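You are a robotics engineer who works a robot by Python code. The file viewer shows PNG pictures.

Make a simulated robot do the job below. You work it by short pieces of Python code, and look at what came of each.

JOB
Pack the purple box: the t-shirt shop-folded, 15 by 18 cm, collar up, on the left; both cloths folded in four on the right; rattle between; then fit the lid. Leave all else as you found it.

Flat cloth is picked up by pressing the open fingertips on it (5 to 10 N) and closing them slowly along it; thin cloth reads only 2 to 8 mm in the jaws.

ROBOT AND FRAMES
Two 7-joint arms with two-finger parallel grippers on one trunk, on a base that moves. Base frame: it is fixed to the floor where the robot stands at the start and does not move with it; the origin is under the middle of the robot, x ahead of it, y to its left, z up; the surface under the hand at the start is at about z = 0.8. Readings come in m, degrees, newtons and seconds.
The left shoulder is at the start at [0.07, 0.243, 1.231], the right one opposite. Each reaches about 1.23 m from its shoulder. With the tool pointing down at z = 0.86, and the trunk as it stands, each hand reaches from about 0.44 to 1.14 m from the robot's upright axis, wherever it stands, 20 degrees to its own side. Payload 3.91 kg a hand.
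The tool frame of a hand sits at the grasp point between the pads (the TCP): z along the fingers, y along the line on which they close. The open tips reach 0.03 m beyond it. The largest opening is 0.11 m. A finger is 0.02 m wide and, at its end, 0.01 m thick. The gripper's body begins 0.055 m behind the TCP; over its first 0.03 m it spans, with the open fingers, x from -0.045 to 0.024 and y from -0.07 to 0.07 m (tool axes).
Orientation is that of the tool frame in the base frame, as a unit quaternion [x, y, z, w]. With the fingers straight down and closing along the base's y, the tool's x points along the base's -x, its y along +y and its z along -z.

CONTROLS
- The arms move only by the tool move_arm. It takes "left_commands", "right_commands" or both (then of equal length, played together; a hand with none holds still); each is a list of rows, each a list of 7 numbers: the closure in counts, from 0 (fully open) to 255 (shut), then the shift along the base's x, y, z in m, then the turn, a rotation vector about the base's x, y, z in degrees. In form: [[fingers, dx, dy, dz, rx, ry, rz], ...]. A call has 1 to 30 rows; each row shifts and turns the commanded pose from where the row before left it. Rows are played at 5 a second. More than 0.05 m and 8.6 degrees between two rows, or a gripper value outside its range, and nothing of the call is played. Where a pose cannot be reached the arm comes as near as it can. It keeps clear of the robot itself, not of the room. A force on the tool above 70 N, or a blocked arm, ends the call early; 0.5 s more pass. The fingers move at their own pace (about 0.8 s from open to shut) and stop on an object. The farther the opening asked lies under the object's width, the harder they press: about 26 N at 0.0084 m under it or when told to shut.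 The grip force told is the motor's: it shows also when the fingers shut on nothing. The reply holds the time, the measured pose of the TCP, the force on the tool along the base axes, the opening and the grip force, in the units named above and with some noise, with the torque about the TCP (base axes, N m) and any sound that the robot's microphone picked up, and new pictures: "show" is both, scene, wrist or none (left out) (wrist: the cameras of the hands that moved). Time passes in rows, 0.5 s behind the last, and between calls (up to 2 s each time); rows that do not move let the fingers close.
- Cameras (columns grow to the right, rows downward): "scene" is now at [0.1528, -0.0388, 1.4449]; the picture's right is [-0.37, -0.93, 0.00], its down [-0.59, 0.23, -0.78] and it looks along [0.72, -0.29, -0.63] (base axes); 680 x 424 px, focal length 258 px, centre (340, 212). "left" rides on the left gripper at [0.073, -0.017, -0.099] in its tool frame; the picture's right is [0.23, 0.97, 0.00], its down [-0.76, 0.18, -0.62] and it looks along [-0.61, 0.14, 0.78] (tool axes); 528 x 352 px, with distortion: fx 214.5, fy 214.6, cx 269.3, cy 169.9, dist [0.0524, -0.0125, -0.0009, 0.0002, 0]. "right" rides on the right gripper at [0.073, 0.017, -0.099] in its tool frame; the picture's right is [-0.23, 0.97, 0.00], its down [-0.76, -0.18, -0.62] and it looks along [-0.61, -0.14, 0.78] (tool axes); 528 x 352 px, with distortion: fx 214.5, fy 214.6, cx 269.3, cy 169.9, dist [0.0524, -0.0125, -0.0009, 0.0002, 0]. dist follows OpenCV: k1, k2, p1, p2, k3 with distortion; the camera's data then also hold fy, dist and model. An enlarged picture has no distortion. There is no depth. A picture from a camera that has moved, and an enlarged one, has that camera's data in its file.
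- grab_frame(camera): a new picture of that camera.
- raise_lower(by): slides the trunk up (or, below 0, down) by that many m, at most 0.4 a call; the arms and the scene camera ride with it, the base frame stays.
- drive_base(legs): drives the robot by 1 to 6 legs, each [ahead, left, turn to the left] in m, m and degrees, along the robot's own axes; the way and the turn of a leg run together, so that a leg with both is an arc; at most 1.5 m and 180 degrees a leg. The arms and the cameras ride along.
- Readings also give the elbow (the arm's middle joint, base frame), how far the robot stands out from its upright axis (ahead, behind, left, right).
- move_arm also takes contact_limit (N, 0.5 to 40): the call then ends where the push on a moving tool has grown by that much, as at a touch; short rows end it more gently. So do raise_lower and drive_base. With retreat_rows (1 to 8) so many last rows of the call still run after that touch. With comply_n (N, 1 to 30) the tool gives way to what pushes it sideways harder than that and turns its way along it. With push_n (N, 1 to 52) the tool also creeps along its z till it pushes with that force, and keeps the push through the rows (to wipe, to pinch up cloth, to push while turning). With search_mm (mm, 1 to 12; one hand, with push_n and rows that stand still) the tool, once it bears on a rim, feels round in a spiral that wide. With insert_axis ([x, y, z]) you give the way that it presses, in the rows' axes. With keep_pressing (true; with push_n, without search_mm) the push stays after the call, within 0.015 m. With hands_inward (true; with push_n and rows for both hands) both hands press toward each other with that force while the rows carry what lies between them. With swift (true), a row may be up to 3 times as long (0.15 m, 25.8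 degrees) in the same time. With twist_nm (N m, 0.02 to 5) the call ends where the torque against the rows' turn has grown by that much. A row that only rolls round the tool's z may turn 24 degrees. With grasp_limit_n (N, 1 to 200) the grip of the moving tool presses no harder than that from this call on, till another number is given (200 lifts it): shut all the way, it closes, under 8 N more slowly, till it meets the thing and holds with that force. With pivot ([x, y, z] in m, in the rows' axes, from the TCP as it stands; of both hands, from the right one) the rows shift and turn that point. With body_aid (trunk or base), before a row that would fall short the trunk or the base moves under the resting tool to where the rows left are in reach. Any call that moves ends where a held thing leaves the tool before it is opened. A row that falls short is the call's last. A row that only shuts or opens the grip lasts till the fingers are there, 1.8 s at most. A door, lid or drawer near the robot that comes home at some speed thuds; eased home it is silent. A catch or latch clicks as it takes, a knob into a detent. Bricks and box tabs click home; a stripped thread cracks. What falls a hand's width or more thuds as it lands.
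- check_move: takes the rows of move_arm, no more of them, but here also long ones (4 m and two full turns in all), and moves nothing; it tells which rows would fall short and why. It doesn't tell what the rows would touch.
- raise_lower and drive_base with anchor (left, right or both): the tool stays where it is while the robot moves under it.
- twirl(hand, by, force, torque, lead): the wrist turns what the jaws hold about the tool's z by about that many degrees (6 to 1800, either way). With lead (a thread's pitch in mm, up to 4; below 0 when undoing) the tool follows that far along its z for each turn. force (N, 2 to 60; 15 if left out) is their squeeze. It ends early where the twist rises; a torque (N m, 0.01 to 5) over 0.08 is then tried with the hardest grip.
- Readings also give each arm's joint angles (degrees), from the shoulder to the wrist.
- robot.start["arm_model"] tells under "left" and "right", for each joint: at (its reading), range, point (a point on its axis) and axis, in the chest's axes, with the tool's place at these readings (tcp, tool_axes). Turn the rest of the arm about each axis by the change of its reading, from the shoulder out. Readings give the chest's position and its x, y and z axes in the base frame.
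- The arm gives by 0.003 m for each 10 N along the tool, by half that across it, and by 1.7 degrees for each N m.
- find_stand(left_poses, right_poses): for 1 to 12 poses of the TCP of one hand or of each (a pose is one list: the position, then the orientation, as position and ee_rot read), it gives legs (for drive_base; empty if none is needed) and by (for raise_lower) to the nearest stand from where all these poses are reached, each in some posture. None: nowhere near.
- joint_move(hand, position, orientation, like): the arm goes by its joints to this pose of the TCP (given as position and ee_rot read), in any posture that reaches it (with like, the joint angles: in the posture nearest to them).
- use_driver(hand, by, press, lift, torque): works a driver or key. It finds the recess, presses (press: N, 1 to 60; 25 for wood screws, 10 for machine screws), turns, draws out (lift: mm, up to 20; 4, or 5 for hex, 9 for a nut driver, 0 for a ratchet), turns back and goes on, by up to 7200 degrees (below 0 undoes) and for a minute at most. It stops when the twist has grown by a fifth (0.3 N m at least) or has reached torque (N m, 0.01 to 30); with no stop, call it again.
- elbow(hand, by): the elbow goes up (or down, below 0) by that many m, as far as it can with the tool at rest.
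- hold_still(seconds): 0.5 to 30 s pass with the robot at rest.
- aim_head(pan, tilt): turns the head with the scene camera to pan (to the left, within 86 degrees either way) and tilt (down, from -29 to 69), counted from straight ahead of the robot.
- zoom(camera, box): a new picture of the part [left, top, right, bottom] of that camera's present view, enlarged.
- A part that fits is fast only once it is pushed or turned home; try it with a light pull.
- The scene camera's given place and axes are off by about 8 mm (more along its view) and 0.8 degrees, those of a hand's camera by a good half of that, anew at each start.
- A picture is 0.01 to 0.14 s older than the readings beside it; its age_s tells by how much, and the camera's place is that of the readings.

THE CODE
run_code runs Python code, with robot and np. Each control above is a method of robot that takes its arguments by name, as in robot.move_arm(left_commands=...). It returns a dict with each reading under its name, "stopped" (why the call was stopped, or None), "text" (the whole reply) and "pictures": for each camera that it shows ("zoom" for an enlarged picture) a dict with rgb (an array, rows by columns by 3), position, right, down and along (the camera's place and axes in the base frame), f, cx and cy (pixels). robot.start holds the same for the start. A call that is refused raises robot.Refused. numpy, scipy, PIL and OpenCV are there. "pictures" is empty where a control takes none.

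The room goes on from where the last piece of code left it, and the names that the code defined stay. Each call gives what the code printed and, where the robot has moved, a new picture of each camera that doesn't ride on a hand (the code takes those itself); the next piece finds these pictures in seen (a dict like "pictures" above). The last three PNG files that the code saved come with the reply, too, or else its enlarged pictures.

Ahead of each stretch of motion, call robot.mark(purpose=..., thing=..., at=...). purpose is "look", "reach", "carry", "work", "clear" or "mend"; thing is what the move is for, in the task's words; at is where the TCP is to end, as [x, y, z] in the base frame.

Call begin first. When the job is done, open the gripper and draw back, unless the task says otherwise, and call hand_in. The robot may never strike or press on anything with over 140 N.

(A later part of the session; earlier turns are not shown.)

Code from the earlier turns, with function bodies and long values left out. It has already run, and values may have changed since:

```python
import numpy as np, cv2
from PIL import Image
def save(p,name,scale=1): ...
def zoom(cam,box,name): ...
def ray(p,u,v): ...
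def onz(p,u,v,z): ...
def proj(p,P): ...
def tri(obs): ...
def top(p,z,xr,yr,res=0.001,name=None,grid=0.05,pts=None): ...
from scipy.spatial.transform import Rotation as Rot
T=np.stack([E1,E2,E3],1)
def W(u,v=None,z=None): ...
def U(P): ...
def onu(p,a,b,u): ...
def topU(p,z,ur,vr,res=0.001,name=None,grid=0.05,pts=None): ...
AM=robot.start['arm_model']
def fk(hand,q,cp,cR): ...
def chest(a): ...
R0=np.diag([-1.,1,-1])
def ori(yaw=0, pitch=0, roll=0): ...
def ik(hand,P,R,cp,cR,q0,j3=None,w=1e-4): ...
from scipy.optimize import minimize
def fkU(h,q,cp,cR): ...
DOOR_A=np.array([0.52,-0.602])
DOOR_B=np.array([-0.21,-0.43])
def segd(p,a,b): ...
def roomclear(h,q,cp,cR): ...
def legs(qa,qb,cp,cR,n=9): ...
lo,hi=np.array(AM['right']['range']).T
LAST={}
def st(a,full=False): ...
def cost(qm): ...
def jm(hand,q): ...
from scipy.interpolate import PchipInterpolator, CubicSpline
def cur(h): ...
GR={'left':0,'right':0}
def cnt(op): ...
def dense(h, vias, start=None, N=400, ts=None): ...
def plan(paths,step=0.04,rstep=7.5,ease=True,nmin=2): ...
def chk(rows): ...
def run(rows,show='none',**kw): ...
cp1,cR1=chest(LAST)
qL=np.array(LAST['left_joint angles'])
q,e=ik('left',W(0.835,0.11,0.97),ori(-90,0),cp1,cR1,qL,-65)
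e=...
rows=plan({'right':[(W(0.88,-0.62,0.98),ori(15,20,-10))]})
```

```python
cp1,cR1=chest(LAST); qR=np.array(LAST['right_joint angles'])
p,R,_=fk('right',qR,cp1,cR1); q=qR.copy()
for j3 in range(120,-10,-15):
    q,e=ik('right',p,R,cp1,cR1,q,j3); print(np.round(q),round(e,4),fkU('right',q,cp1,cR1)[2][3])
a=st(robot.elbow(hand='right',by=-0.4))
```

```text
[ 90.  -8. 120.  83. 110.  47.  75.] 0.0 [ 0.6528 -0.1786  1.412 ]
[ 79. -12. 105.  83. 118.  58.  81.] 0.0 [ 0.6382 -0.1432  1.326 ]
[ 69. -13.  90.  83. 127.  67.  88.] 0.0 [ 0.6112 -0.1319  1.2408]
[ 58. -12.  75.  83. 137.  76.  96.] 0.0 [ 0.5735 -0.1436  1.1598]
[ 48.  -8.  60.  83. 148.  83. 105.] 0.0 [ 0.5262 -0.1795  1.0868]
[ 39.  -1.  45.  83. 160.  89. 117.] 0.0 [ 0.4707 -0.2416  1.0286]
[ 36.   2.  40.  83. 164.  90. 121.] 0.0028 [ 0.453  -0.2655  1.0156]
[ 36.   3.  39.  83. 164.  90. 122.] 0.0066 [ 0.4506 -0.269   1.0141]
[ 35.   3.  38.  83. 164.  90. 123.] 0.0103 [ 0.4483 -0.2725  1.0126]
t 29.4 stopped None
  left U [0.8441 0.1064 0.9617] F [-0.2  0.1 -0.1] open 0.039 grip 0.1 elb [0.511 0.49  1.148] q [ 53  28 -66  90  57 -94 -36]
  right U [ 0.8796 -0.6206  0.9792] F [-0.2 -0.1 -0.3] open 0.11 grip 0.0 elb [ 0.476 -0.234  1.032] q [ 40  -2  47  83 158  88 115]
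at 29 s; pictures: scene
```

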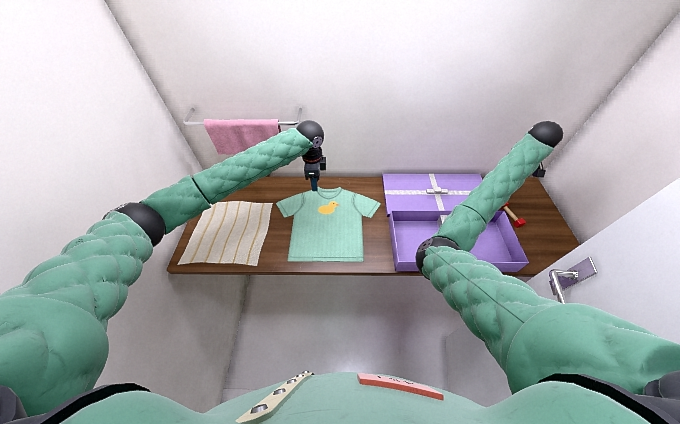

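```python
cp1,cR1=chest(LAST); qR=np.array(LAST['right_joint angles'])
best=None
for tg,pt,yaw,j3 in (((0.82,-0.12,0.96),10,80,-45),((0.80,-0.14,0.96),25,70,-40),((0.78,-0.14,0.96),35,60,-35),((0.78,-0.14,0.97),45,60,-30)):
    qE,e=ik('right',W(tg),ori(yaw,pt),cp1,cR1,np.array([30,10,-35,100,20,-90,-60.]),j3)
    P,dev,L,cl=legs(qR,qE,cp1,cR1,13);print(np.round(qE),round(dev,3),round(L,3),round(cl,3),P[:,0].max(),P[:,2].max(),P[:,1].max())
    if best is None and dev<0.185 and P[:,0].max()<0.96: best=qE
print(best)
```

```text
[ 36.  28. -45.  98.  38. -97. -36.] 0.498 1.379 -0.094 1.0272746964850108 1.4382069923374505 -0.05606424068700624
[ 27.  30. -40. 106.  24. -88. -27.] 0.468 1.318 -0.061 0.9914125508713515 1.4202139920966579 -0.09654332635992058
[ 19.  28. -35. 111.  12. -82. -19.] 0.431 1.251 -0.037 0.9682195352014765 1.3897285970920674 -0.11668268194855992
[ 14.  24. -30. 114.   3. -75. -23.] 0.391 1.172 -0.02 0.9523315029345664 1.359903594969705 -0.12856988078831352
None
at 29 s; pictures: none, as the robot has not moved
```

```python
qE,e=ik('right',W(0.80,-0.13,0.96),ori(75,15),cp1,cR1,np.array([30,10,-35,100,20,-90,-60.]),-40);print(qE)
lo2=lo+5;hi2=hi-5;lo2[0]=0;lo2[1]=8;lo2[5]=-115;hi2[3]=120
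res=[]
for q0 in ([10,10,10,100,100,20,40.],[10,10,0,100,60,-25,40.]):
    l3=lo2.copy();h3=hi2.copy()
    if q0[5]>0: l3[5]=15
    else: h3[5]=-15
    s=minimize(cost,np.array(q0),method='Powell',bounds=list(zip(l3,h3)),options=dict(maxfev=1500,xtol=0.5,ftol=1e-3))
    print(np.round(s.x),s.fun,np.array(legs(qR,s.x,cp1,cR1)[1:]),np.array(legs(s.x,qE,cp1,cR1)[1:]),fkU('right',s.x,cp1,cR1)[0],fkU('right',s.x,cp1,cR1)[2][3]);res.append(s)
qM=min(res,key=lambda s:s.fun).x
print(legs(qR,qM,cp1,cR1)[0],legs(qM,qE,cp1,cR1)[0])
```

```text
[ 30.2019  27.3677 -40.     102.7896  30.8364 -96.1329 -33.4075]
[  4.  18.  -8. 103. 111.  30. 112.] 1.4349451679408276 [0.0923 0.4194 0.05  ] [0.1402 0.4982 0.0007] [ 0.8452 -0.3549  1.0374] [ 0.182  -0.3854  0.9212]
[ 55.  32.  -0. 100. 113. -25.  75.] 3.9744964042439603 [0.2554 1.0221 0.015 ] [0.1444 0.9121 0.0007] [ 0.846  -0.3797  1.7682] [ 0.5082 -0.5037  1.1967]
[[ 0.8712 -0.6181  0.9901]
 [ 0.8601 -0.6506  1.0079]
 [ 0.8555 -0.6657  1.0321]
 [ 0.8574 -0.6608  1.0574]
 [ 0.8637 -0.6346  1.0781]
 [ 0.871  -0.588   1.0892]
 [ 0.874  -0.5231  1.0869]
 [ 0.8673 -0.4437  1.0694]
 [ 0.8452 -0.3549  1.0374]] [[ 0.8452 -0.3549  1.0374]
 [ 0.8684 -0.2654  1.0788]
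 [ 0.8724 -0.1781  1.095 ]
 [ 0.863  -0.1052  1.0862]
 [ 0.847  -0.0566  1.058 ]
 [ 0.8306 -0.0374  1.0203]
 [ 0.8173 -0.0476  0.9848]
 [ 0.8079 -0.0816  0.9623]
 [ 0.8    -0.13    0.96  ]]
at 29 s; pictures: none, as the robot has not moved
```

```python
def fkj(hand,q,cp,cR):
    m=AM[hand]; R=np.eye(3); t=np.zeros(3); pts=[];axs=[]
    for i in range(7):
        p=np.array(m['point'][i]); a=np.array(m['axis'][i]); a=a/np.linalg.norm(a)
        pts.append(R@p+t);axs.append(R@a)
        th=np.radians(q[i]-m['at'][i]);K=np.array([[0,-a[2],a[1]],[a[2],0,-a[0]],[-a[1],a[0],0]])
        Ri=np.eye(3)+np.sin(th)*K+(1-np.cos(th))*K@K
        t=R@(p-Ri@p)+t; R=R@Ri
    tcp=cR@(R@np.array(m['tcp'])+t)+cp; Rt=cR@R@np.array(m['tool_axes']).T
    pts=np.array(pts)@cR.T+cp;axs=np.array(axs)@cR.T
    return tcp,Rt,pts,np.r_[np.cross(axs,tcp-pts).T,axs.T]
def simik(hand,q0,rows,cp,cR,w=np.ones(7),sub=3,null=None):
    q=np.array(q0,float);P,R,_,_=fkj(hand,q,cp,cR);out=[]
    lo,hi=np.array(AM[hand]['range']).T
    for r in rows:
        for k in range(sub):
            P=P+np.array(r[1:4])/sub;R=Rot.from_rotvec(np.radians(r[4:])/sub).as_matrix()@R
            for it in range(2):
                p,Rr,pts,J=fkj(hand,q,cp,cR)
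                e=np.r_[P-p,Rot.from_matrix(R@Rr.T).as_rotvec()]
                ww=w.copy()
                for rep in range(2):
                    Jp=ww[:,None]*J.T@np.linalg.inv(J*ww@J.T+1e-6*np.eye(6));dq=Jp@e
                    if null is not None and it==0: dq=dq+(np.eye(7)-Jp@J)@null(q,hand)/sub
                    qn=q+np.degrees(dq);bad=(qn<lo)|(qn>hi)
                    if not bad.any():break
                    ww[bad]=1e-4
                q=np.clip(qn,lo,hi)
        out.append(q.copy())
    return np.array(out)
def rows_from(h,P,R,vias):
    sv=dict(LAST);LAST[h+'_position']=P;LAST[h+'_ee_rot']=Rot.from_matrix(R).as_quat()
    r=plan({h:vias})[h];LAST.update(sv);return r
DATA=[('right',[101,0,74,96,77,104,66],rows_from('right',W(.6213,-.7371,1.4828),R0,[(W(0.71,-0.60,1.37),ori(15,0,0)),(W(0.77,-0.46,1.24),ori(20,0,0))]),[123,-19,131,106,64,57,92],cp1,cR1),
('left',[84,22,-60,82,79,-115,55],rows_from('left',W(.9238,.0886,1.4084),ori(0),[(W(0.86,0.07,1.25),ori(-25,0,0)),(W(0.84,0.10,1.0),ori(-80,0,0))]),[71,32,-88,93,73,-82,-18],cp1,cR1),
('right',[123,-19,130,106,64,57,92],rows_from('right',W(.768,-.4583,1.2426),ori(20),[(W(0.88,-0.62,0.98),ori(15,20,-10))]),[94,-5,126,83,106,42,73],cp1,cR1)]
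for h,q0,rw,q1,cp,cR in DATA: print(np.round(simik(h,q0,rw,cp,cR)[-1]),q1)
```

```text
[ 64. -23.  58. 107. 108. 115.  88.] [123, -19, 131, 106, 64, 57, 92]
[ 63.  31. -77.  93.  68. -89. -21.] [71, 32, -88, 93, 73, -82, -18]
[102.   3. 140.  83.  97.  30.  67.] [94, -5, 126, 83, 106, 42, 73]
at 29 s; pictures: none, as the robot has not moved
```

```python
HA=np.array([0.47,-0.533,0.99]);HB=np.array([0.345,-0.505,0.99])
def roomclear(h,q,cp,cR,hand_too=True):
    p,R,pts=fkU(h,q,cp,cR)
    sph=[(pts[3],0.06)]
    if hand_too: sph+=[(p+0.02*R[:,2],0.05),(p-0.08*R[:,2],0.09),(pts[5],0.055)]
    for s in (0.25,0.5,0.75): sph+=[(pts[3]+(pts[5]-pts[3])*s,0.05),(pts[1]+(pts[3]-pts[1])*s,0.07)]
    m=9
    for c,r in sph:
        m=min(m,1.018-c[0]-r,0.613-c[1]-r,c[1]+0.88-r,segd(c[:2],DOOR_A,DOOR_B)-r,segd(c,HA,HB)-r-0.012)
        if c[0]>0.5: m=min(m,c[2]-r-(0.87 if c[1]<-0.13 else 0.8))
    return m
def cost(qm):
    P1,d1,L1,c1=legs(qR,qm,cp1,cR1,7);P2,d2,L2,c2=legs(qm,qE,cp1,cR1,7)
    return L1+L2+10*(max(0,d1-0.15)+max(0,d2-0.15)+max(0,0.05-c1)+max(0,0.05-c2)+max(0,P2[:,1].max()+0.04)+max(0,min(P1[0,2],P1[-1,2])-0.02-P1[:,2].min())+max(0,min(P2[0,2],P2[-1,2])-0.02-P2[:,2].min()))+0.0005*(np.abs(qm-qR).sum()+np.abs(qm-qE).sum())
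qE,e=ik('right',W(0.83,-0.09,0.96),ori(70,20),cp1,cR1,np.array([30,10,-35,100,20,-90,-60.]),-25);print(qE,fkU('right',qE,cp1,cR1)[2][3])
l3=lo2.copy();l3[5]=15;l3[1]=6
s=minimize(cost,np.array([5,12,0,100,100,25,80.]),method='Powell',bounds=list(zip(l3,hi2)),options=dict(maxfev=1500,xtol=0.5,ftol=1e-3));qM=s.x
print(np.round(s.x),s.fun,np.array(legs(qR,s.x,cp1,cR1)[1:]),np.array(legs(s.x,qE,cp1,cR1)[1:]),fkU('right',s.x,cp1,cR1)[0],fkU('right',s.x,cp1,cR1)[2][3])
print(legs(qM,qE,cp1,cR1)[0])
if legs(qR,s.x,cp1,cR1)[3]>0.035 and legs(s.x,qE,cp1,cR1)[3]>0.035 and legs(qM,qE,cp1,cR1)[0][:,1].max()<-0.025:
    robot.mark(purpose='reach',thing='t-shirt',at=W(0.84,-0.09,0.95).tolist())
    try:
        jm('right',qM);jm('right',qE)
    except robot.Refused as e: print('refused',e)
```

```text
[ 23.2117  10.8494 -25.      99.6139  11.3723 -97.7749 -43.4635] [ 0.3529 -0.3067  0.9551]
[  4.  11.   0. 100. 113.  20. 115.] 1.144636447090177 [0.0624 0.3589 0.0501] [0.1103 0.4659 0.0612] [ 0.857  -0.3792  1.0229] [ 0.1863 -0.326   0.9062]
[[ 0.857  -0.3792  1.0229]
 [ 0.8801 -0.2931  1.062 ]
 [ 0.8886 -0.206   1.0772]
 [ 0.8862 -0.1297  1.069 ]
 [ 0.8774 -0.0742  1.0432]
 [ 0.8661 -0.0447  1.0091]
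 [ 0.8548 -0.0415  0.978 ]
 [ 0.8434 -0.0596  0.9596]
 [ 0.83   -0.09    0.96  ]]
t 33.5 stopped stopped (right hand): the force on the tool passed its limit at 87 N (the readings are from after the stop); the commanded pose is now the measured one
  left U [0.8429 0.1062 0.9622] F [0.  0.3 0.1] open 0.039 grip 0.1 elb [0.514 0.485 1.147] q [ 53  28 -66  89  58 -93 -37]
  right U [ 0.9443 -0.5442  1.1354] F [-47.9 -11.4  14.5] open 0.092 grip 0.1 elb [ 0.36  -0.287  0.956] q [24  6 14 80 58 35 67]
   ['stops so far: 1, the hardest at 87 N', 'stopped (right hand): the force on the tool passed its limit at 87 N (the readings are from after the stop); the commanded pose is now the measured one']
t 34.9 stopped stopped (right hand): the force on the tool passed its limit at 80 N (the readings are from after the stop); the commanded pose is now the measured one
  left U [0.8482 0.1057 0.9575] F [-0.2  0.5 -0.1] open 0.039 grip 0.0 elb [0.514 0.485 1.147] q [ 53  28 -66  89  58 -93 -37]
  right U [ 0.9577 -0.5223  1.1294] F [-28.8 -13.5  -6.4] open 0.0645 grip 0.1 elb [ 0.352 -0.269  0.95 ] q [23  4 16 83 55 24 53]
   ['stops so far: 2, the hardest at 87 N', 'stopped (right hand): the force on the tool passed its limit at 80 N (the readings are from after the stop); the commanded pose is now the measured one']
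at 35 s; hardest force stop 87 N; pictures: scene
```

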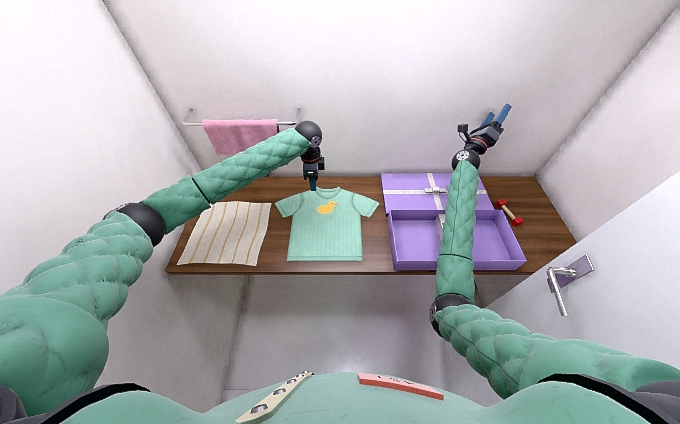

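```python
GR['right']=cnt(0.064)
p,R=cur('right')
robot.mark(purpose='mend',thing='right hand off the wall',at=(p+W(-0.10,0.04,-0.04)).tolist())
rows=plan({'right':[(p+W(-0.05,0.008,-0.012),R),(p+W(-0.10,0.04,-0.04),R,cnt(0.04))]})
if chk(rows): run(rows)
print(LAST['robot x, y, heading'],LAST['chest position'])
```

```text
4 rows: every row is in reach
t 36.2 stopped None
  left U [0.8441 0.097  0.9618] F [0.1 0.  0.1] open 0.039 grip 0.1 elb [0.516 0.482 1.148] q [ 53  28 -66  90  57 -94 -37]
  right U [ 0.8611 -0.4852  1.0939] F [-0.5  0.2  0. ] open 0.0406 grip 0.1 elb [ 0.249 -0.247  0.909] q [12  1 15 95 55 24 56]
   ["right joints allow a turn about the tool's z of: [120.0, -80.0]", 'stops so far: 2, the hardest at 87 N']
[0.0444, 0.0081, -15.4] [0.0545, 0.0051, 1.4308]
at 36 s; pictures: scene
```

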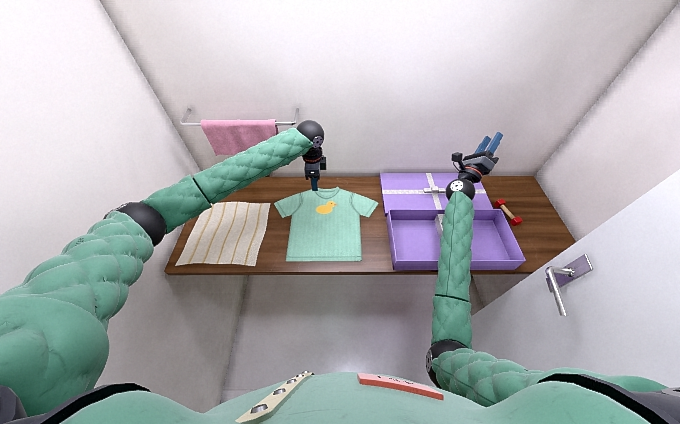

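```python
cp1,cR1=chest(LAST); qR=np.array(LAST['right_joint angles'])
def jrows(h,qs,n,g):
    cp,cR=chest(LAST);qs=np.array(qs,float)
    t=np.r_[0,np.cumsum(np.linalg.norm(np.diff(qs,axis=0),axis=1))];t/=t[-1]
    w=np.ones(n);w[0]=.6;w[-1]=.5;s=np.r_[0,np.cumsum(w)]/w.sum()
    Q=PchipInterpolator(t,qs)(s);F=[fkj(h,q,cp,cR) for q in Q]
    rows=[[g,*(F[i+1][0]-F[i][0]),*np.degrees(Rot.from_matrix(F[i+1][1]@F[i][1].T).as_rotvec())] for i in range(n)]
    return rows,Q,np.array([U(f[0]) for f in F])
qE,e=ik('right',W(0.83,-0.10,0.95),ori(60,15),cp1,cR1,np.array([30,10,-35,100,20,-90,-60.]),-25);print(qE)
for mid in ([9,4,8,98,52,0,48],[10,6,6,97,45,0,55],[10,6,10,97,55,0,50]):
    rws,Q,P=jrows('right',[qR,mid,[14,9,-10,99,35,-45,15],qE],22,GR['right'])
    r_=np.array(rws);print(np.linalg.norm(r_[:,1:4],axis=1).max(),np.linalg.norm(r_[:,4:],axis=1).max(),P[:,0].max(),P[:,1].max(),P[:,2].min())
    S=simik('right',qR,rws,cp1,cR1);print(np.round(S[[2,4,6,8,12,-1]]))
    chk({'right':rws})
```

```text
[  24.6735   10.61    -25.       96.6086   14.1685 -100.7067  -34.1929]
0.03909534062082567 10.668583147592352 0.9088654485559907 -0.08203656313767843 0.9433494640691406
[[  9.   4.  10.  98.  54.   6.  50.]
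 [  9.   5.   5.  98.  49.  -7.  45.]
 [ 10.   8.  -1.  99.  43. -18.  41.]
 [ 12.  13.  -9.  99.  38. -28.  35.]
 [ 19.  21. -25.  99.  33. -46.  23.]
 [ 41.  29. -54.  97.  38. -89. -11.]]
22 rows: every row is in reach
0.03968763675382236 10.704353828645646 0.9139314179311371 -0.0800510117034541 0.94358180726083
[[ 10.   6.   7.  97.  52.   7.  50.]
 [ 10.   6.   5.  97.  49.  -8.  47.]
 [ 11.   7.  -0.  98.  42. -19.  43.]
 [ 12.  11.  -8.  99.  36. -28.  37.]
 [ 19.  21. -25.  99.  33. -45.  24.]
 [ 41.  29. -55.  97.  38. -89. -11.]]
22 rows: every row is in reach
0.042541025826779724 11.27927857613572 0.9133426444312903 -0.07985967532930074 0.9420396745052745
[[ 10.   5.  11.  97.  55.   4.  51.]
 [ 10.   7.   7.  98.  52.  -8.  48.]
 [ 11.  10.  -0.  98.  46. -18.  43.]
 [ 13.  14.  -9.  99.  39. -27.  37.]
 [ 20.  22. -26.  99.  33. -45.  25.]
 [ 41.  29. -55.  97.  38. -89. -11.]]
22 rows: every row is in reach
at 36 s; pictures: scene
```

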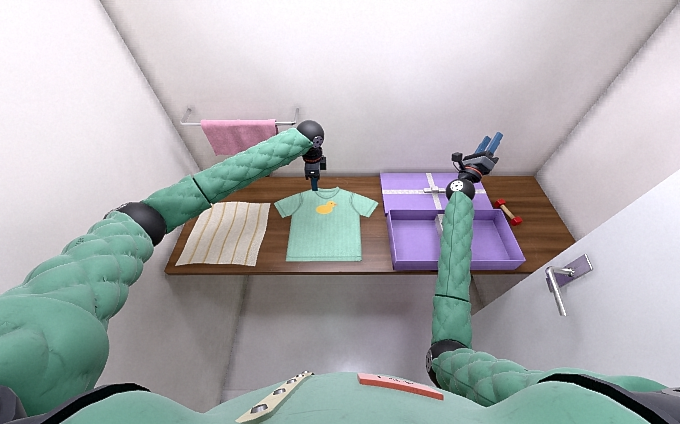

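```python
rws,Q,P=jrows('right',[qR,[9,4,8,98,52,0,48],[14,9,-10,99,35,-45,15]],15,GR['right'])
r_=np.array(rws);print(np.linalg.norm(r_[:,1:4],axis=1).max(),np.linalg.norm(r_[:,4:],axis=1).max(),P[:,0].max(),P[-1])
robot.mark(purpose='reach',thing='t-shirt',at=W(P[-1]).tolist())
if chk({'right':rws}): run({'right':rws})
DATA.append(('right',qR,rws,LAST['right_joint angles'],cp1,cR1))
print(np.round(simik('right',qR,rws,cp1,cR1)[-1]))
```

```text
0.03088066002511479 8.811278477169294 0.9033492985002671 [ 0.8976 -0.128   1.0012]
15 rows: every row is in reach
Traceback (most recent call last):
  File "code32", line 5, in <module>
    if chk({'right':rws}): run({'right':rws})
                           ~~~^^^^^^^^^^^^^^^
  File "code15", line 50, in run
    a=robot.move_arm(**{h+'_commands':r[i:i+m] for h,r in rows.items()},show=show if i+m>=n else 'none',**kw)
Refused: row 14 steps farther than a row can; nothing moved
at 36 s; pictures: scene
```

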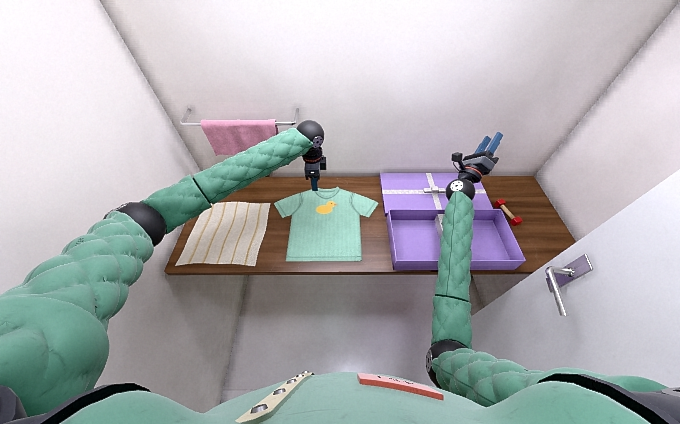

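```python
rws,Q,P=jrows('right',[qR,[9,4,8,98,52,0,48],[14,9,-10,99,35,-45,15]],16,GR['right'])
if chk({'right':rws}): run({'right':rws})
DATA.append(('right',qR,rws,LAST['right_joint angles'],cp1,cR1))
print(np.round(simik('right',qR,rws,cp1,cR1)[-1]))
```

```text
16 rows: every row is in reach
t 39.8 stopped None
  left U [0.8437 0.0969 0.9622] F [0. 0. 0.] open 0.039 grip 0.1 elb [0.515 0.483 1.148] q [ 53  28 -66  90  57 -94 -36]
  right U [ 0.9065 -0.1312  0.9913] F [-0.  -0.2  0.1] open 0.0406 grip 0.1 elb [ 0.285 -0.385  0.946] q [ 16  18 -20  99  32 -39  29]
   ["right joints allow a turn about the tool's z of: [80.0, -360.0]", 'stops so far: 2, the hardest at 87 N']
[ 17.  18. -20.  99.  34. -39.  28.]
at 40 s; pictures: scene
```

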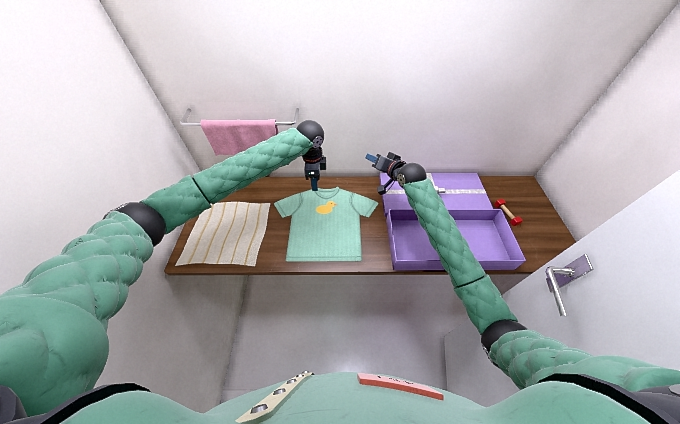

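```python
def tipcorners(h,a=None):
    a=a or LAST; p=np.array(a[h+'_position']);R=Rot.from_quat(a[h+'_ee_rot']).as_matrix();o=a[h+'_opening']/2
    return np.array([p+R@np.array([sx*0.01,sy*(o+k*0.01),0.03]) for sy in(-1,1) for k in (0,1) for sx in (-1,1)])
def draw(p,P,name,scale=1,col=(255,0,0)):
    im=np.array(Image.fromarray(p['rgb']).resize((int(p['rgb'].shape[1]*scale),int(p['rgb'].shape[0]*scale)),Image.LANCZOS))
    for uv in proj(p,np.atleast_2d(P)):
        if abs(uv).max()<5000: cv2.circle(im,(int(round(uv[0]*scale)),int(round(uv[1]*scale))),2,col,-1)
    Image.fromarray(im).save(name)
zA=zoom('scene',[285,140,405,215],'z1.png')
draw(zA,np.r_[tipcorners('left'),tipcorners('right')],'z1.png',2)
l1=robot.grab_frame(camera='left')['pictures']['left'];r1=robot.grab_frame(camera='right')['pictures']['right']
draw(l1,tipcorners('left'),'l.png',2);draw(r1,tipcorners('right'),'r.png',2)
```

```text
at 40 s; pictures: z1.png, l.png, r.png
```

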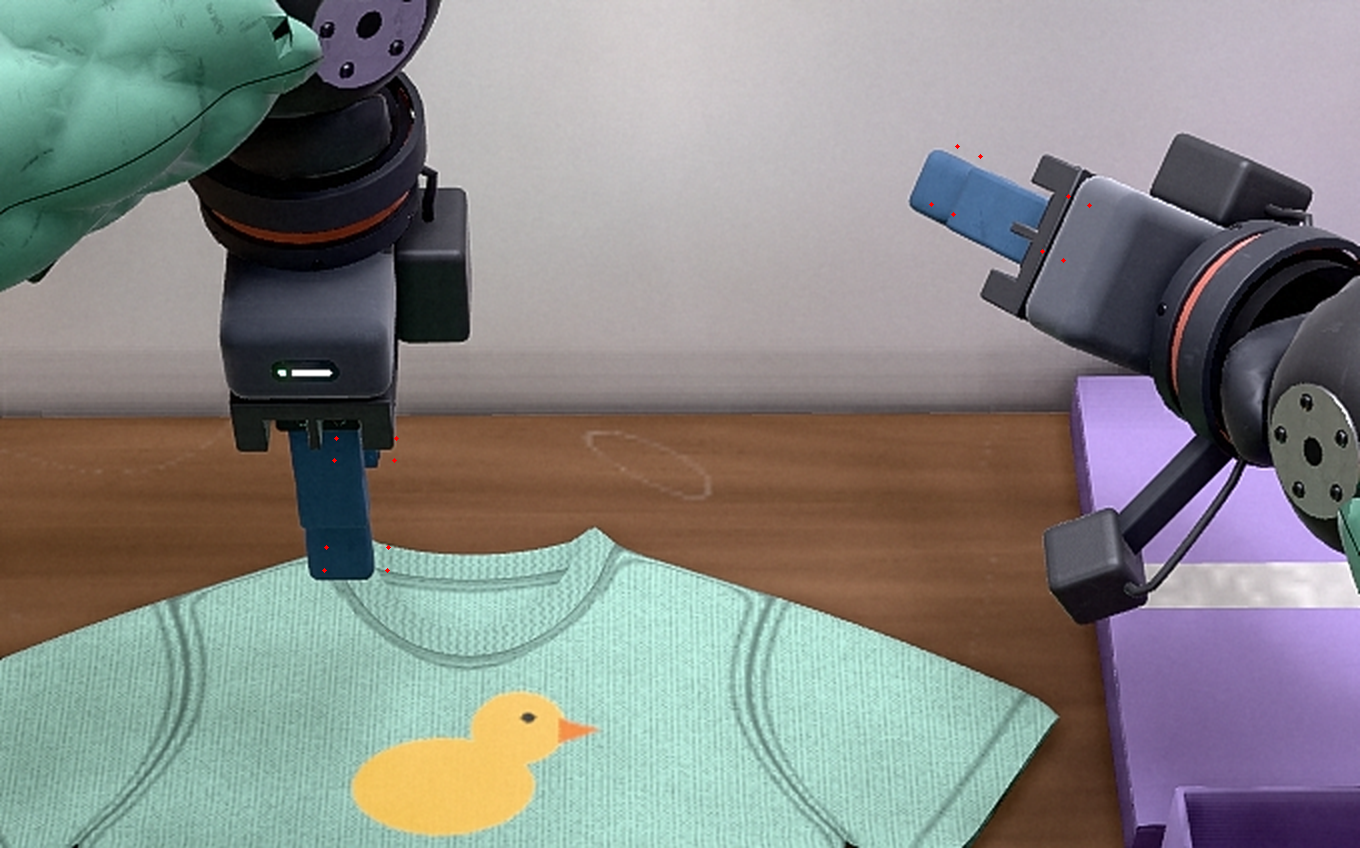

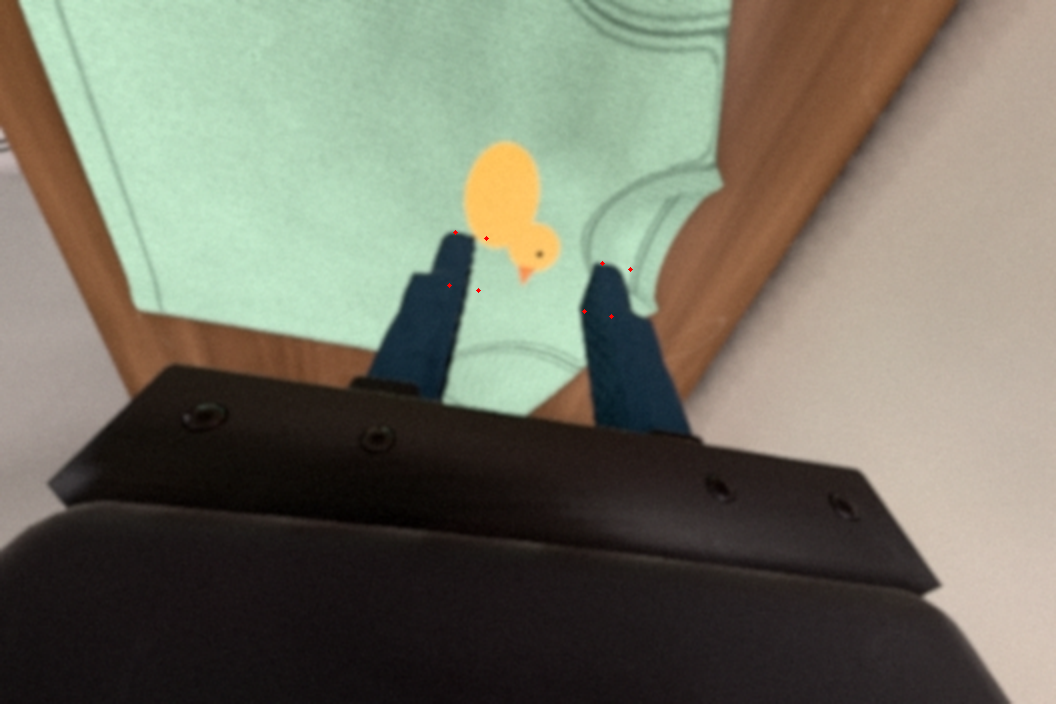

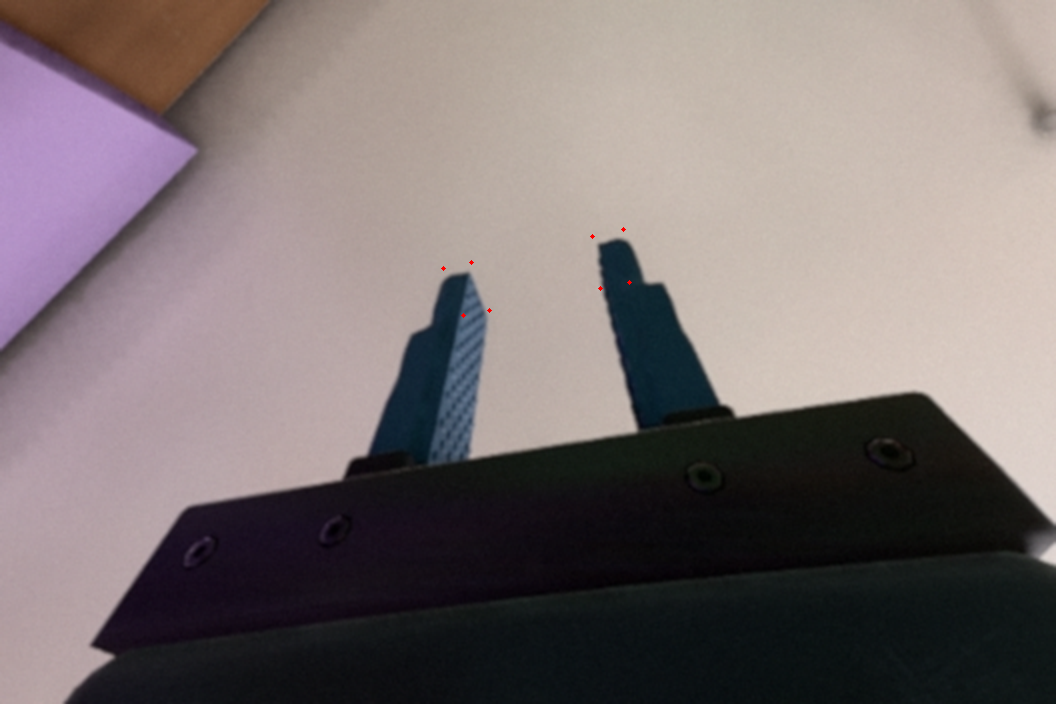

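```python
CAL={'scene':np.array([-0.1,-0.37,0,0,0,0.]),'left':np.array([0,0,0,0.004,0,0.]),'right':np.array([0,0,0,-0.0007,-0.0025,0.])}
def fix(p,cam,c=None):
    c=CAL[cam] if c is None else c
    M=np.stack([p['right'],p['down'],p['along']],1);q=dict(p)
    M2=M@Rot.from_rotvec(np.radians(c[:3])).as_matrix().T
    q['right'],q['down'],q['along']=M2.T;q['position']=np.array(p['position'])+M@c[3:]
    return q
print(proj(zA,tipcorners('left'))[[2,3,6,7]]*2,proj(fix(zA,'scene'),tipcorners('left'))[[2,3,6,7]]*2,proj(fix(zA,'scene'),tipcorners('right'))*2)
print('eye',tri([(fix(zA,'scene'),528/2,717/2),(fix(l1,'left'),539.5/2,254/2)]),'collar',tri([(fix(zA,'scene'),595/2,527/2),(fix(l1,'left'),656/2,314/2)]))
zs=zoom('scene',[265,180,385,270],'z1.png')
topU(fix(zs,'scene'),0.8,(0.54,1.04),(-0.22,0.32),0.0006,'t1.png')
topU(fix(l1,'left'),0.8,(0.54,1.04),(-0.22,0.32),0.0006,'t2.png')
def mknull(k,m0):
    def f(q,h):
        lo,hi=np.array(AM[h]['range']).T
        return k*(np.maximum(0,1-(q-lo)/m0)-np.maximum(0,1-(hi-q)/m0))
    return f
for k,m0 in ((0.05,20),(0.1,20),(0.1,30),(0.2,30),(0.05,40),(0.1,40)):
    print(k,m0,[ (int(simik(h,q0,rw,cp,cR,null=mknull(k,m0))[-1][2]),int(q1[2])) for h,q0,rw,q1,cp,cR in DATA[1:]])
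```

```text
[[386.7376 570.2668]
 [324.1824 570.0719]
 [395.828  438.3135]
 [335.5933 438.1231]] [[367.8197 575.2563]
 [305.1967 575.0279]
 [376.9373 443.2872]
 [316.6448 443.0469]] [[1048.739   201.7418]
 [1022.6557  257.1697]
 [1069.8807  211.1721]
 [1043.8394  266.2297]
 [ 960.2938  162.2905]
 [ 934.049   219.2738]
 [ 937.8429  152.2763]
 [ 911.5607  209.6559]]
eye (array([ 0.8421, -0.1872,  0.801 ]), [0.0012, 0.0012]) collar (array([ 0.9242, -0.2364,  0.8045]), [0.0003, 0.0003])
0.05 20 [(-80, -88), (138, 126), (-19, -19)]
0.1 20 [(-83, -88), (137, 126), (-19, -19)]
0.1 30 [(-85, -88), (136, 126), (-19, -19)]
0.2 30 [(-91, -88), (132, 126), (-18, -19)]
0.05 40 [(-83, -88), (137, 126), (-19, -19)]
0.1 40 [(-88, -88), (135, 126), (-19, -19)]
at 40 s; pictures: z1.png, t1.png, t2.png
```

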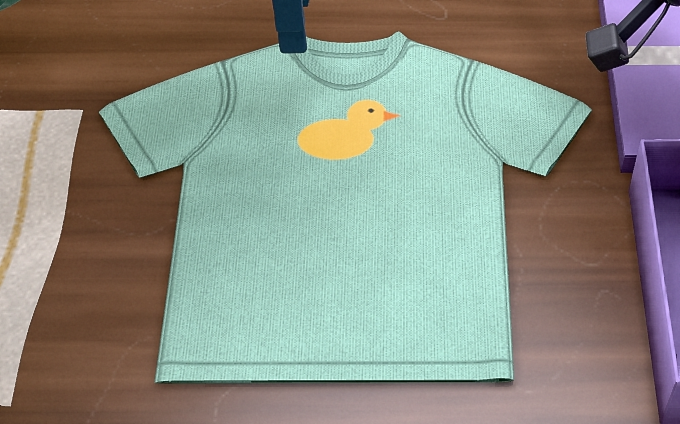

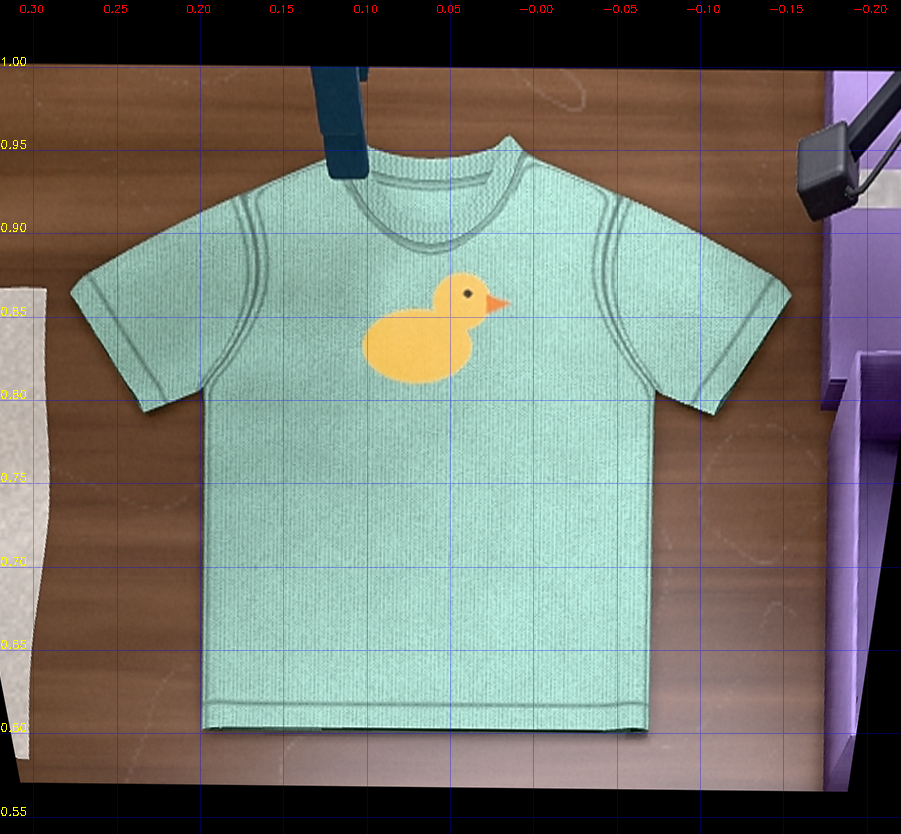

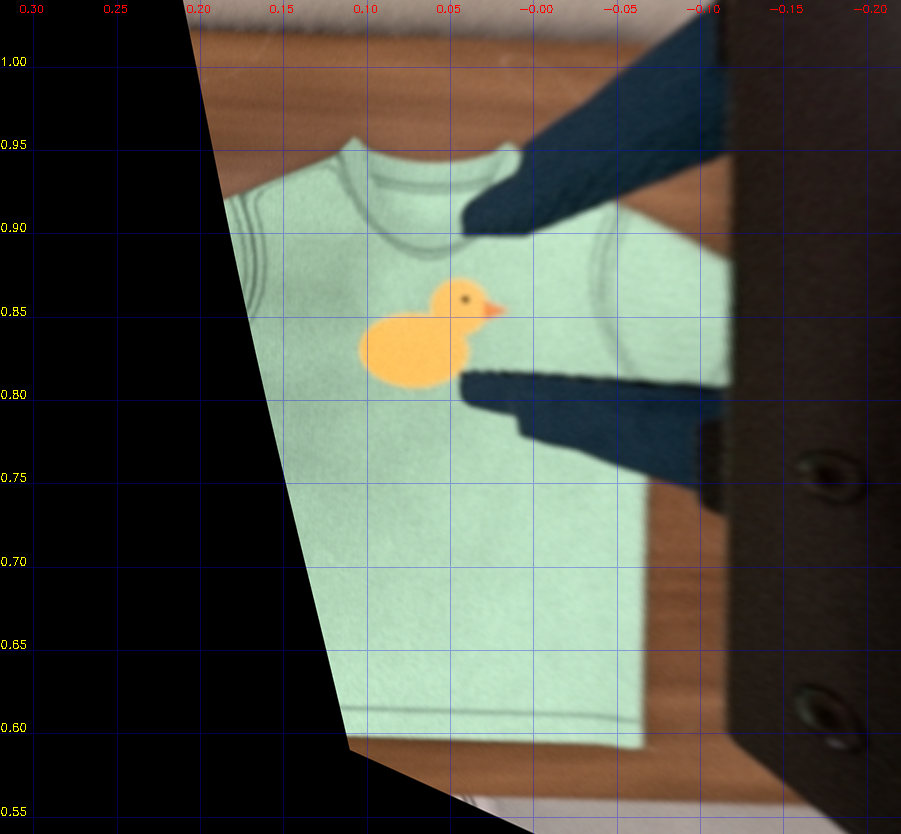

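```python
NULL=mknull(0.1,38)
ZT=0.797
def tip(u,v,z,R): return W(u,v,z)-0.03*R[:,2]
def V(u,v,z,yaw=0,pitch=0,roll=0,g=None):
    R=ori(yaw,pitch,roll); return (tip(u,v,z,R),R,g)
RA=np.array([0.938,0.155,1.124]);RB=np.array([0.938,0.53,1.124])
def railclear(h,q,cp,cR):
    p,R,pts=fkU(h,q,cp,cR);p=p+np.array([0.011,0,-0.008]);w=p-0.195*R[:,2]
    cam=p+R@np.array([0.073,-0.017 if h=='left' else 0.017,-0.099])
    sph=[(w,0.052),(p-0.14*R[:,2],0.042),(cam,0.024),(p+0.02*R[:,2],0.015),(p-0.02*R[:,2],0.02)]+[(p+R@np.array([0,y,z]),0.028) for y in(-0.045,0,0.045) for z in (-0.075,-0.105)]+[(p+R@np.array([-0.035,0,-0.1]),0.02)]
    return min(segd(c,RA,RB)-r-0.006 for c,r in sph)
def sim(rows,q0=None,verbose=True):
    cp,cR=chest(LAST);out={};SS={}
    for h,r in rows.items():
        S=simik(h,q0[h] if q0 else LAST[h+'_joint angles'],r,cp,cR,null=NULL);SS[h]=S
        c=[roomclear(h,q,cp,cR,False) for q in S];i=int(np.argmin(c));rc=[railclear(h,q,cp,cR) for q in S]
        if verbose: print(h,'arm clear %.3f at row %d'%(c[i],i),fkU(h,S[i],cp,cR)[2][3].round(3),'rail %.3f at %d'%(min(rc),np.argmin(rc)),'end q',np.round(S[-1]).astype(int),'j6min',int(S[:,5].min()))
        out[h]=S[-1]
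    return out
def plan_from(start,paths,**kw):
    sv=dict(LAST)
    for h,v in start.items(): LAST[h+'_position']=v[0];LAST[h+'_ee_rot']=Rot.from_matrix(v[1]).as_quat()
    try: return plan(paths,**kw)
    finally: LAST.update(sv)
g40=cnt(0.04)
P1={'left':[V(0.858,0.145,0.85,-90,g=g40),V(0.899,0.161,0.812,-90)],'right':[V(0.89,-0.06,0.87,75,15,8,g40),V(0.899,-0.039,0.812,90)]}
rows1=plan(P1);q=sim(rows1);chk(rows1)
def both(u,vc,z,pt,b=0.1,g=None): return {'left':V(u,vc+b,z,-90,pt,0,g),'right':V(u,vc-b,z,90,pt,0,g)}
def seq(*ws): return {h:[w[h] for w in ws] for h in ws[0]}
P2=seq(both(0.89,0.061,0.84,18),both(0.885,0.05,0.95,42),both(0.91,0.025,1.11,60))
rows2=plan_from(both(0.899,0.061,0.8,0),P2);q2=sim(rows2,q)
P3=seq(both(0.955,0.02,1.11,60),both(0.93,0.04,1.05,60),both(0.78,0.055,0.92,60),both(0.63,0.06,0.815,60))
rows3=plan_from(both(0.91,0.025,1.11,60),P3);q3=sim(rows3,q2)
```

```text
left arm clear 0.046 at row 12 [0.508 0.507 1.155] rail 0.033 at 11 end q [ 54  28 -74  74  60 -79 -45] j6min -93
right arm clear -0.029 at row 4 [ 0.344 -0.469  1.013] rail 0.157 at 17 end q [ 51  19 -67  70  53 -84 -46] j6min -84
18 rows: every row is in reach
left arm clear -0.028 at row 8 [0.472 0.581 1.182] rail 0.023 at 11 end q [ 57  39 -71 112   9 -74 -17] j6min -77
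right arm clear 0.017 at row 11 [ 0.481 -0.514  1.172] rail 0.158 at 0 end q [ 53  36 -66 111   8 -75 -22] j6min -82
left arm clear -0.075 at row 14 [0.304 0.628 1.079] rail 0.011 at 0 end q [ 28  46 -83 119 -29 -73   5] j6min -73
right arm clear -0.027 at row 14 [ 0.308 -0.518  1.026] rail 0.190 at 2 end q [ 26  37 -81 116 -29 -76  -2] j6min -76
at 40 s; pictures: scene
```

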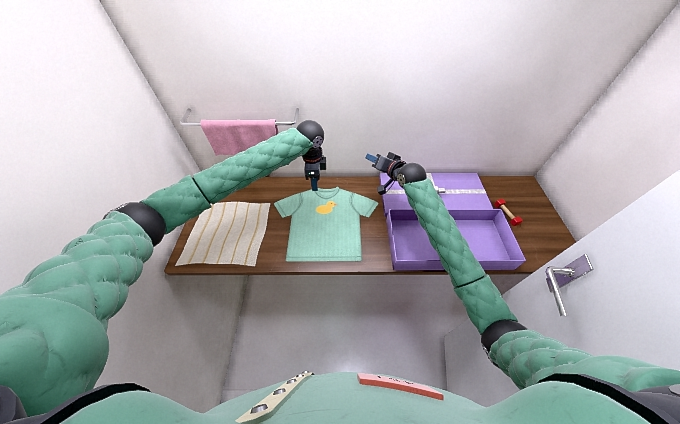

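```python
cp1,cR1=chest(LAST)
res=[]
for u,v,z,yaw,pt,rl in [(0.90,-0.04,0.9,40,45,20),(0.92,-0.03,0.88,30,40,25),(0.92,-0.04,0.86,50,40,10),(0.93,-0.03,0.87,20,35,10),(0.92,-0.02,0.86,0,30,10),(0.93,-0.02,0.88,60,50,25),(0.94,-0.02,0.86,70,40,25)]:
    r_=plan({'right':[V(u,v,z,yaw,pt,rl,g40),V(0.899,-0.039,0.812,90)]});print(u,v,z,yaw,pt,rl,len(r_['right']),end=' ');sim(r_)
Rc=T.T@cur('right')[1];print(Rc)
for j3 in (-10,-20,-30):
    qq={h:ik(h,V(0.899,v,0.8,y)[0]-W(0.011,0,-0.008),ori(y),cp1,cR1,np.array([30,5,j3,70,14,-96,-70.]),j3)[0] for h,v,y in(('left',0.161,-90),('right',-0.039,90))}
    print(j3,np.round(qq['left']),np.round(qq['right']))
    sim(rows3,sim(rows2,qq))
```

```text
0.9 -0.04 0.9 40 45 20 19 right arm clear 0.025 at row 9 [ 0.384 -0.417  1.01 ] rail 0.157 at 18 end q [ 49  18 -63  70  50 -86 -47] j6min -85
0.92 -0.03 0.88 30 40 25 18 right arm clear 0.045 at row 7 [ 0.389 -0.396  1.004] rail 0.157 at 17 end q [ 49  18 -64  70  51 -85 -47] j6min -85
0.92 -0.04 0.86 50 40 10 19 right arm clear 0.033 at row 5 [ 0.346 -0.4    0.98 ] rail 0.157 at 18 end q [ 48  18 -62  70  50 -86 -47] j6min -86
0.93 -0.03 0.87 20 35 10 19 right arm clear 0.070 at row 0 [ 0.293 -0.38   0.949] rail 0.157 at 18 end q [ 47  17 -60  70  48 -87 -48] j6min -87
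0.92 -0.02 0.86 0 30 10 20 right arm clear 0.079 at row 0 [ 0.292 -0.371  0.946] rail 0.157 at 19 end q [ 46  17 -58  70  46 -88 -49] j6min -88
0.93 -0.02 0.88 60 50 25 19 right arm clear 0.033 at row 9 [ 0.385 -0.407  1.007] rail 0.157 at 18 end q [ 50  18 -66  70  52 -85 -46] j6min -84
0.94 -0.02 0.86 70 40 25 19 right arm clear 0.020 at row 5 [ 0.36  -0.414  0.994] rail 0.157 at 18 end q [ 52  19 -69  70  55 -83 -45] j6min -83
[[-0.5362 -0.1817  0.8243]
 [ 0.4054  0.8012  0.4403]
 [-0.7404  0.5702 -0.356 ]]
-10 [  28.   -1.  -10.   73.    4. -101.  -80.] [ 29.  -8. -10.  69.  -2. -99. -78.]
left arm clear 0.131 at row 0 [0.385 0.254 0.964] rail 0.027 at 11 end q [ 21   6 -20 112  -9 -74 -68] j6min -98
right arm clear 0.103 at row 6 [ 0.298 -0.217  0.925] rail 0.165 at 0 end q [ 22   5 -21 111  -9 -73 -68] j6min -97
left arm clear 0.173 at row 7 [0.187 0.363 0.904] rail 0.015 at 0 end q [-18  13 -22 118 -28 -44 -51] j6min -72
right arm clear 0.107 at row 14 [ 0.008 -0.309  0.907] rail 0.191 at 2 end q [-14  11 -31 115 -36 -49 -44] j6min -71
-20 [ 30.   6. -20.  73.  15. -99. -72.] [ 31.  -2. -20.  69.   9. -99. -71.]
left arm clear 0.139 at row 0 [0.399 0.312 0.974] rail 0.027 at 11 end q [ 24  12 -25 112  -6 -75 -61] j6min -97
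right arm clear 0.066 at row 1 [ 0.385 -0.217  0.967] rail 0.165 at 0 end q [ 25  11 -27 111  -7 -74 -60] j6min -97
left arm clear 0.135 at row 12 [0.037 0.418 0.916] rail 0.015 at 0 end q [-16  18 -26 118 -30 -46 -44] j6min -73
right arm clear 0.080 at row 14 [ 0.031 -0.343  0.91 ] rail 0.191 at 2 end q [-11  15 -35 115 -37 -52 -39] j6min -72
-30 [ 33.  12. -30.  73.  25. -97. -65.] [ 34.   4. -30.  69.  20. -97. -64.]
left arm clear 0.124 at row 7 [0.344 0.429 0.97 ] rail 0.027 at 11 end q [ 28  19 -32 112  -4 -75 -52] j6min -94
right arm clear 0.072 at row 11 [ 0.38  -0.365  0.987] rail 0.165 at 0 end q [ 28  17 -33 111  -4 -75 -53] j6min -95
left arm clear 0.072 at row 14 [0.045 0.481 0.939] rail 0.015 at 0 end q [-11  26 -34 118 -32 -51 -33] j6min -73
right arm clear 0.044 at row 14 [ 0.07  -0.389  0.918] rail 0.191 at 2 end q [ -7  21 -41 115 -37 -56 -32] j6min -73
at 40 s; pictures: none, as the robot has not moved
```

```python
P1={'left':[V(0.862,0.15,0.842,-90,g=g40),V(0.899,0.161,0.812,-90)],'right':[V(0.925,-0.03,0.87,15,33,10,g40),V(0.899,-0.039,0.812,90)]}
rows1=plan(P1,rstep=8.4);q=sim(rows1)
robot.mark(purpose='reach',thing='t-shirt',at=W(0.899,0.161,0.842).tolist())
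qb={h:LAST[h+'_joint angles'] for h in ('left','right')}
if chk(rows1):
    a=run(rows1,show='wrist')
    for h in qb: DATA.append((h,qb[h],rows1[h],LAST[h+'_joint angles'],cp1,cR1))
    if not a['stopped']:
        l2=a['pictures']['left'];r2=a['pictures']['right'];save(l2,'l.png',2);save(r2,'r.png',2)
        for h in ('left','right'):
            b=st(robot.elbow(hand=h,by=float(0.98-LAST[h+'_elbow'][2])))
            if b['stopped']: break
```

```text
left arm clear 0.051 at row 4 [0.499 0.502 1.137] rail 0.032 at 3 end q [ 53  28 -72  74  58 -80 -46] j6min -92
right arm clear 0.071 at row 0 [ 0.294 -0.378  0.948] rail 0.157 at 16 end q [ 47  17 -59  70  47 -88 -49] j6min -87
17 rows: every row is in reach
t 44.3 stopped None
  left U [0.8987 0.1623 0.8421] F [ 0.   0.2 -0.2] open 0.039 grip 0.0 elb [0.503 0.472 1.123] q [ 50  27 -67  74  55 -83 -48]
  right U [ 0.8989 -0.0382  0.8418] F [ 0.3 -0.1 -0.1] open 0.0406 grip 0.0 elb [ 0.498 -0.351  1.079] q [ 46  16 -58  70  45 -88 -48]
   ["left joints allow a turn about the tool's z of: [130.0, -260.0]", "right joints allow a turn about the tool's z of: [250.0, -130.0]", 'stops so far: 2, the hardest at 87 N']
t 46.4 stopped None
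  left U [0.8984 0.162  0.8414] F [-0.1  0.2 -0.2] open 0.039 grip 0.0 elb [0.411 0.302 0.982] q [  30    6  -19   74   14 -100  -73]
  right U [ 0.8989 -0.0391  0.8416] F [ 0.3 -0.3 -0.3] open 0.0406 grip 0.1 elb [ 0.498 -0.35   1.079] q [ 46  16 -58  70  45 -88 -48]
   ['stops so far: 2, the hardest at 87 N']
t 48.0 stopped None
  left U [0.8987 0.1627 0.8417] F [ 0.   0.  -0.4] open 0.039 grip 0.0 elb [0.411 0.302 0.982] q [  30    6  -19   74   14 -100  -73]
  right U [ 0.899  -0.0375  0.8421] F [ 0.1  0.  -0.1] open 0.0406 grip 0.0 elb [ 0.425 -0.217  0.993] q [ 32   1 -24  70  13 -99 -68]
   ['stops so far: 2, the hardest at 87 N']
at 48 s; pictures: scene, l.png, r.png
```

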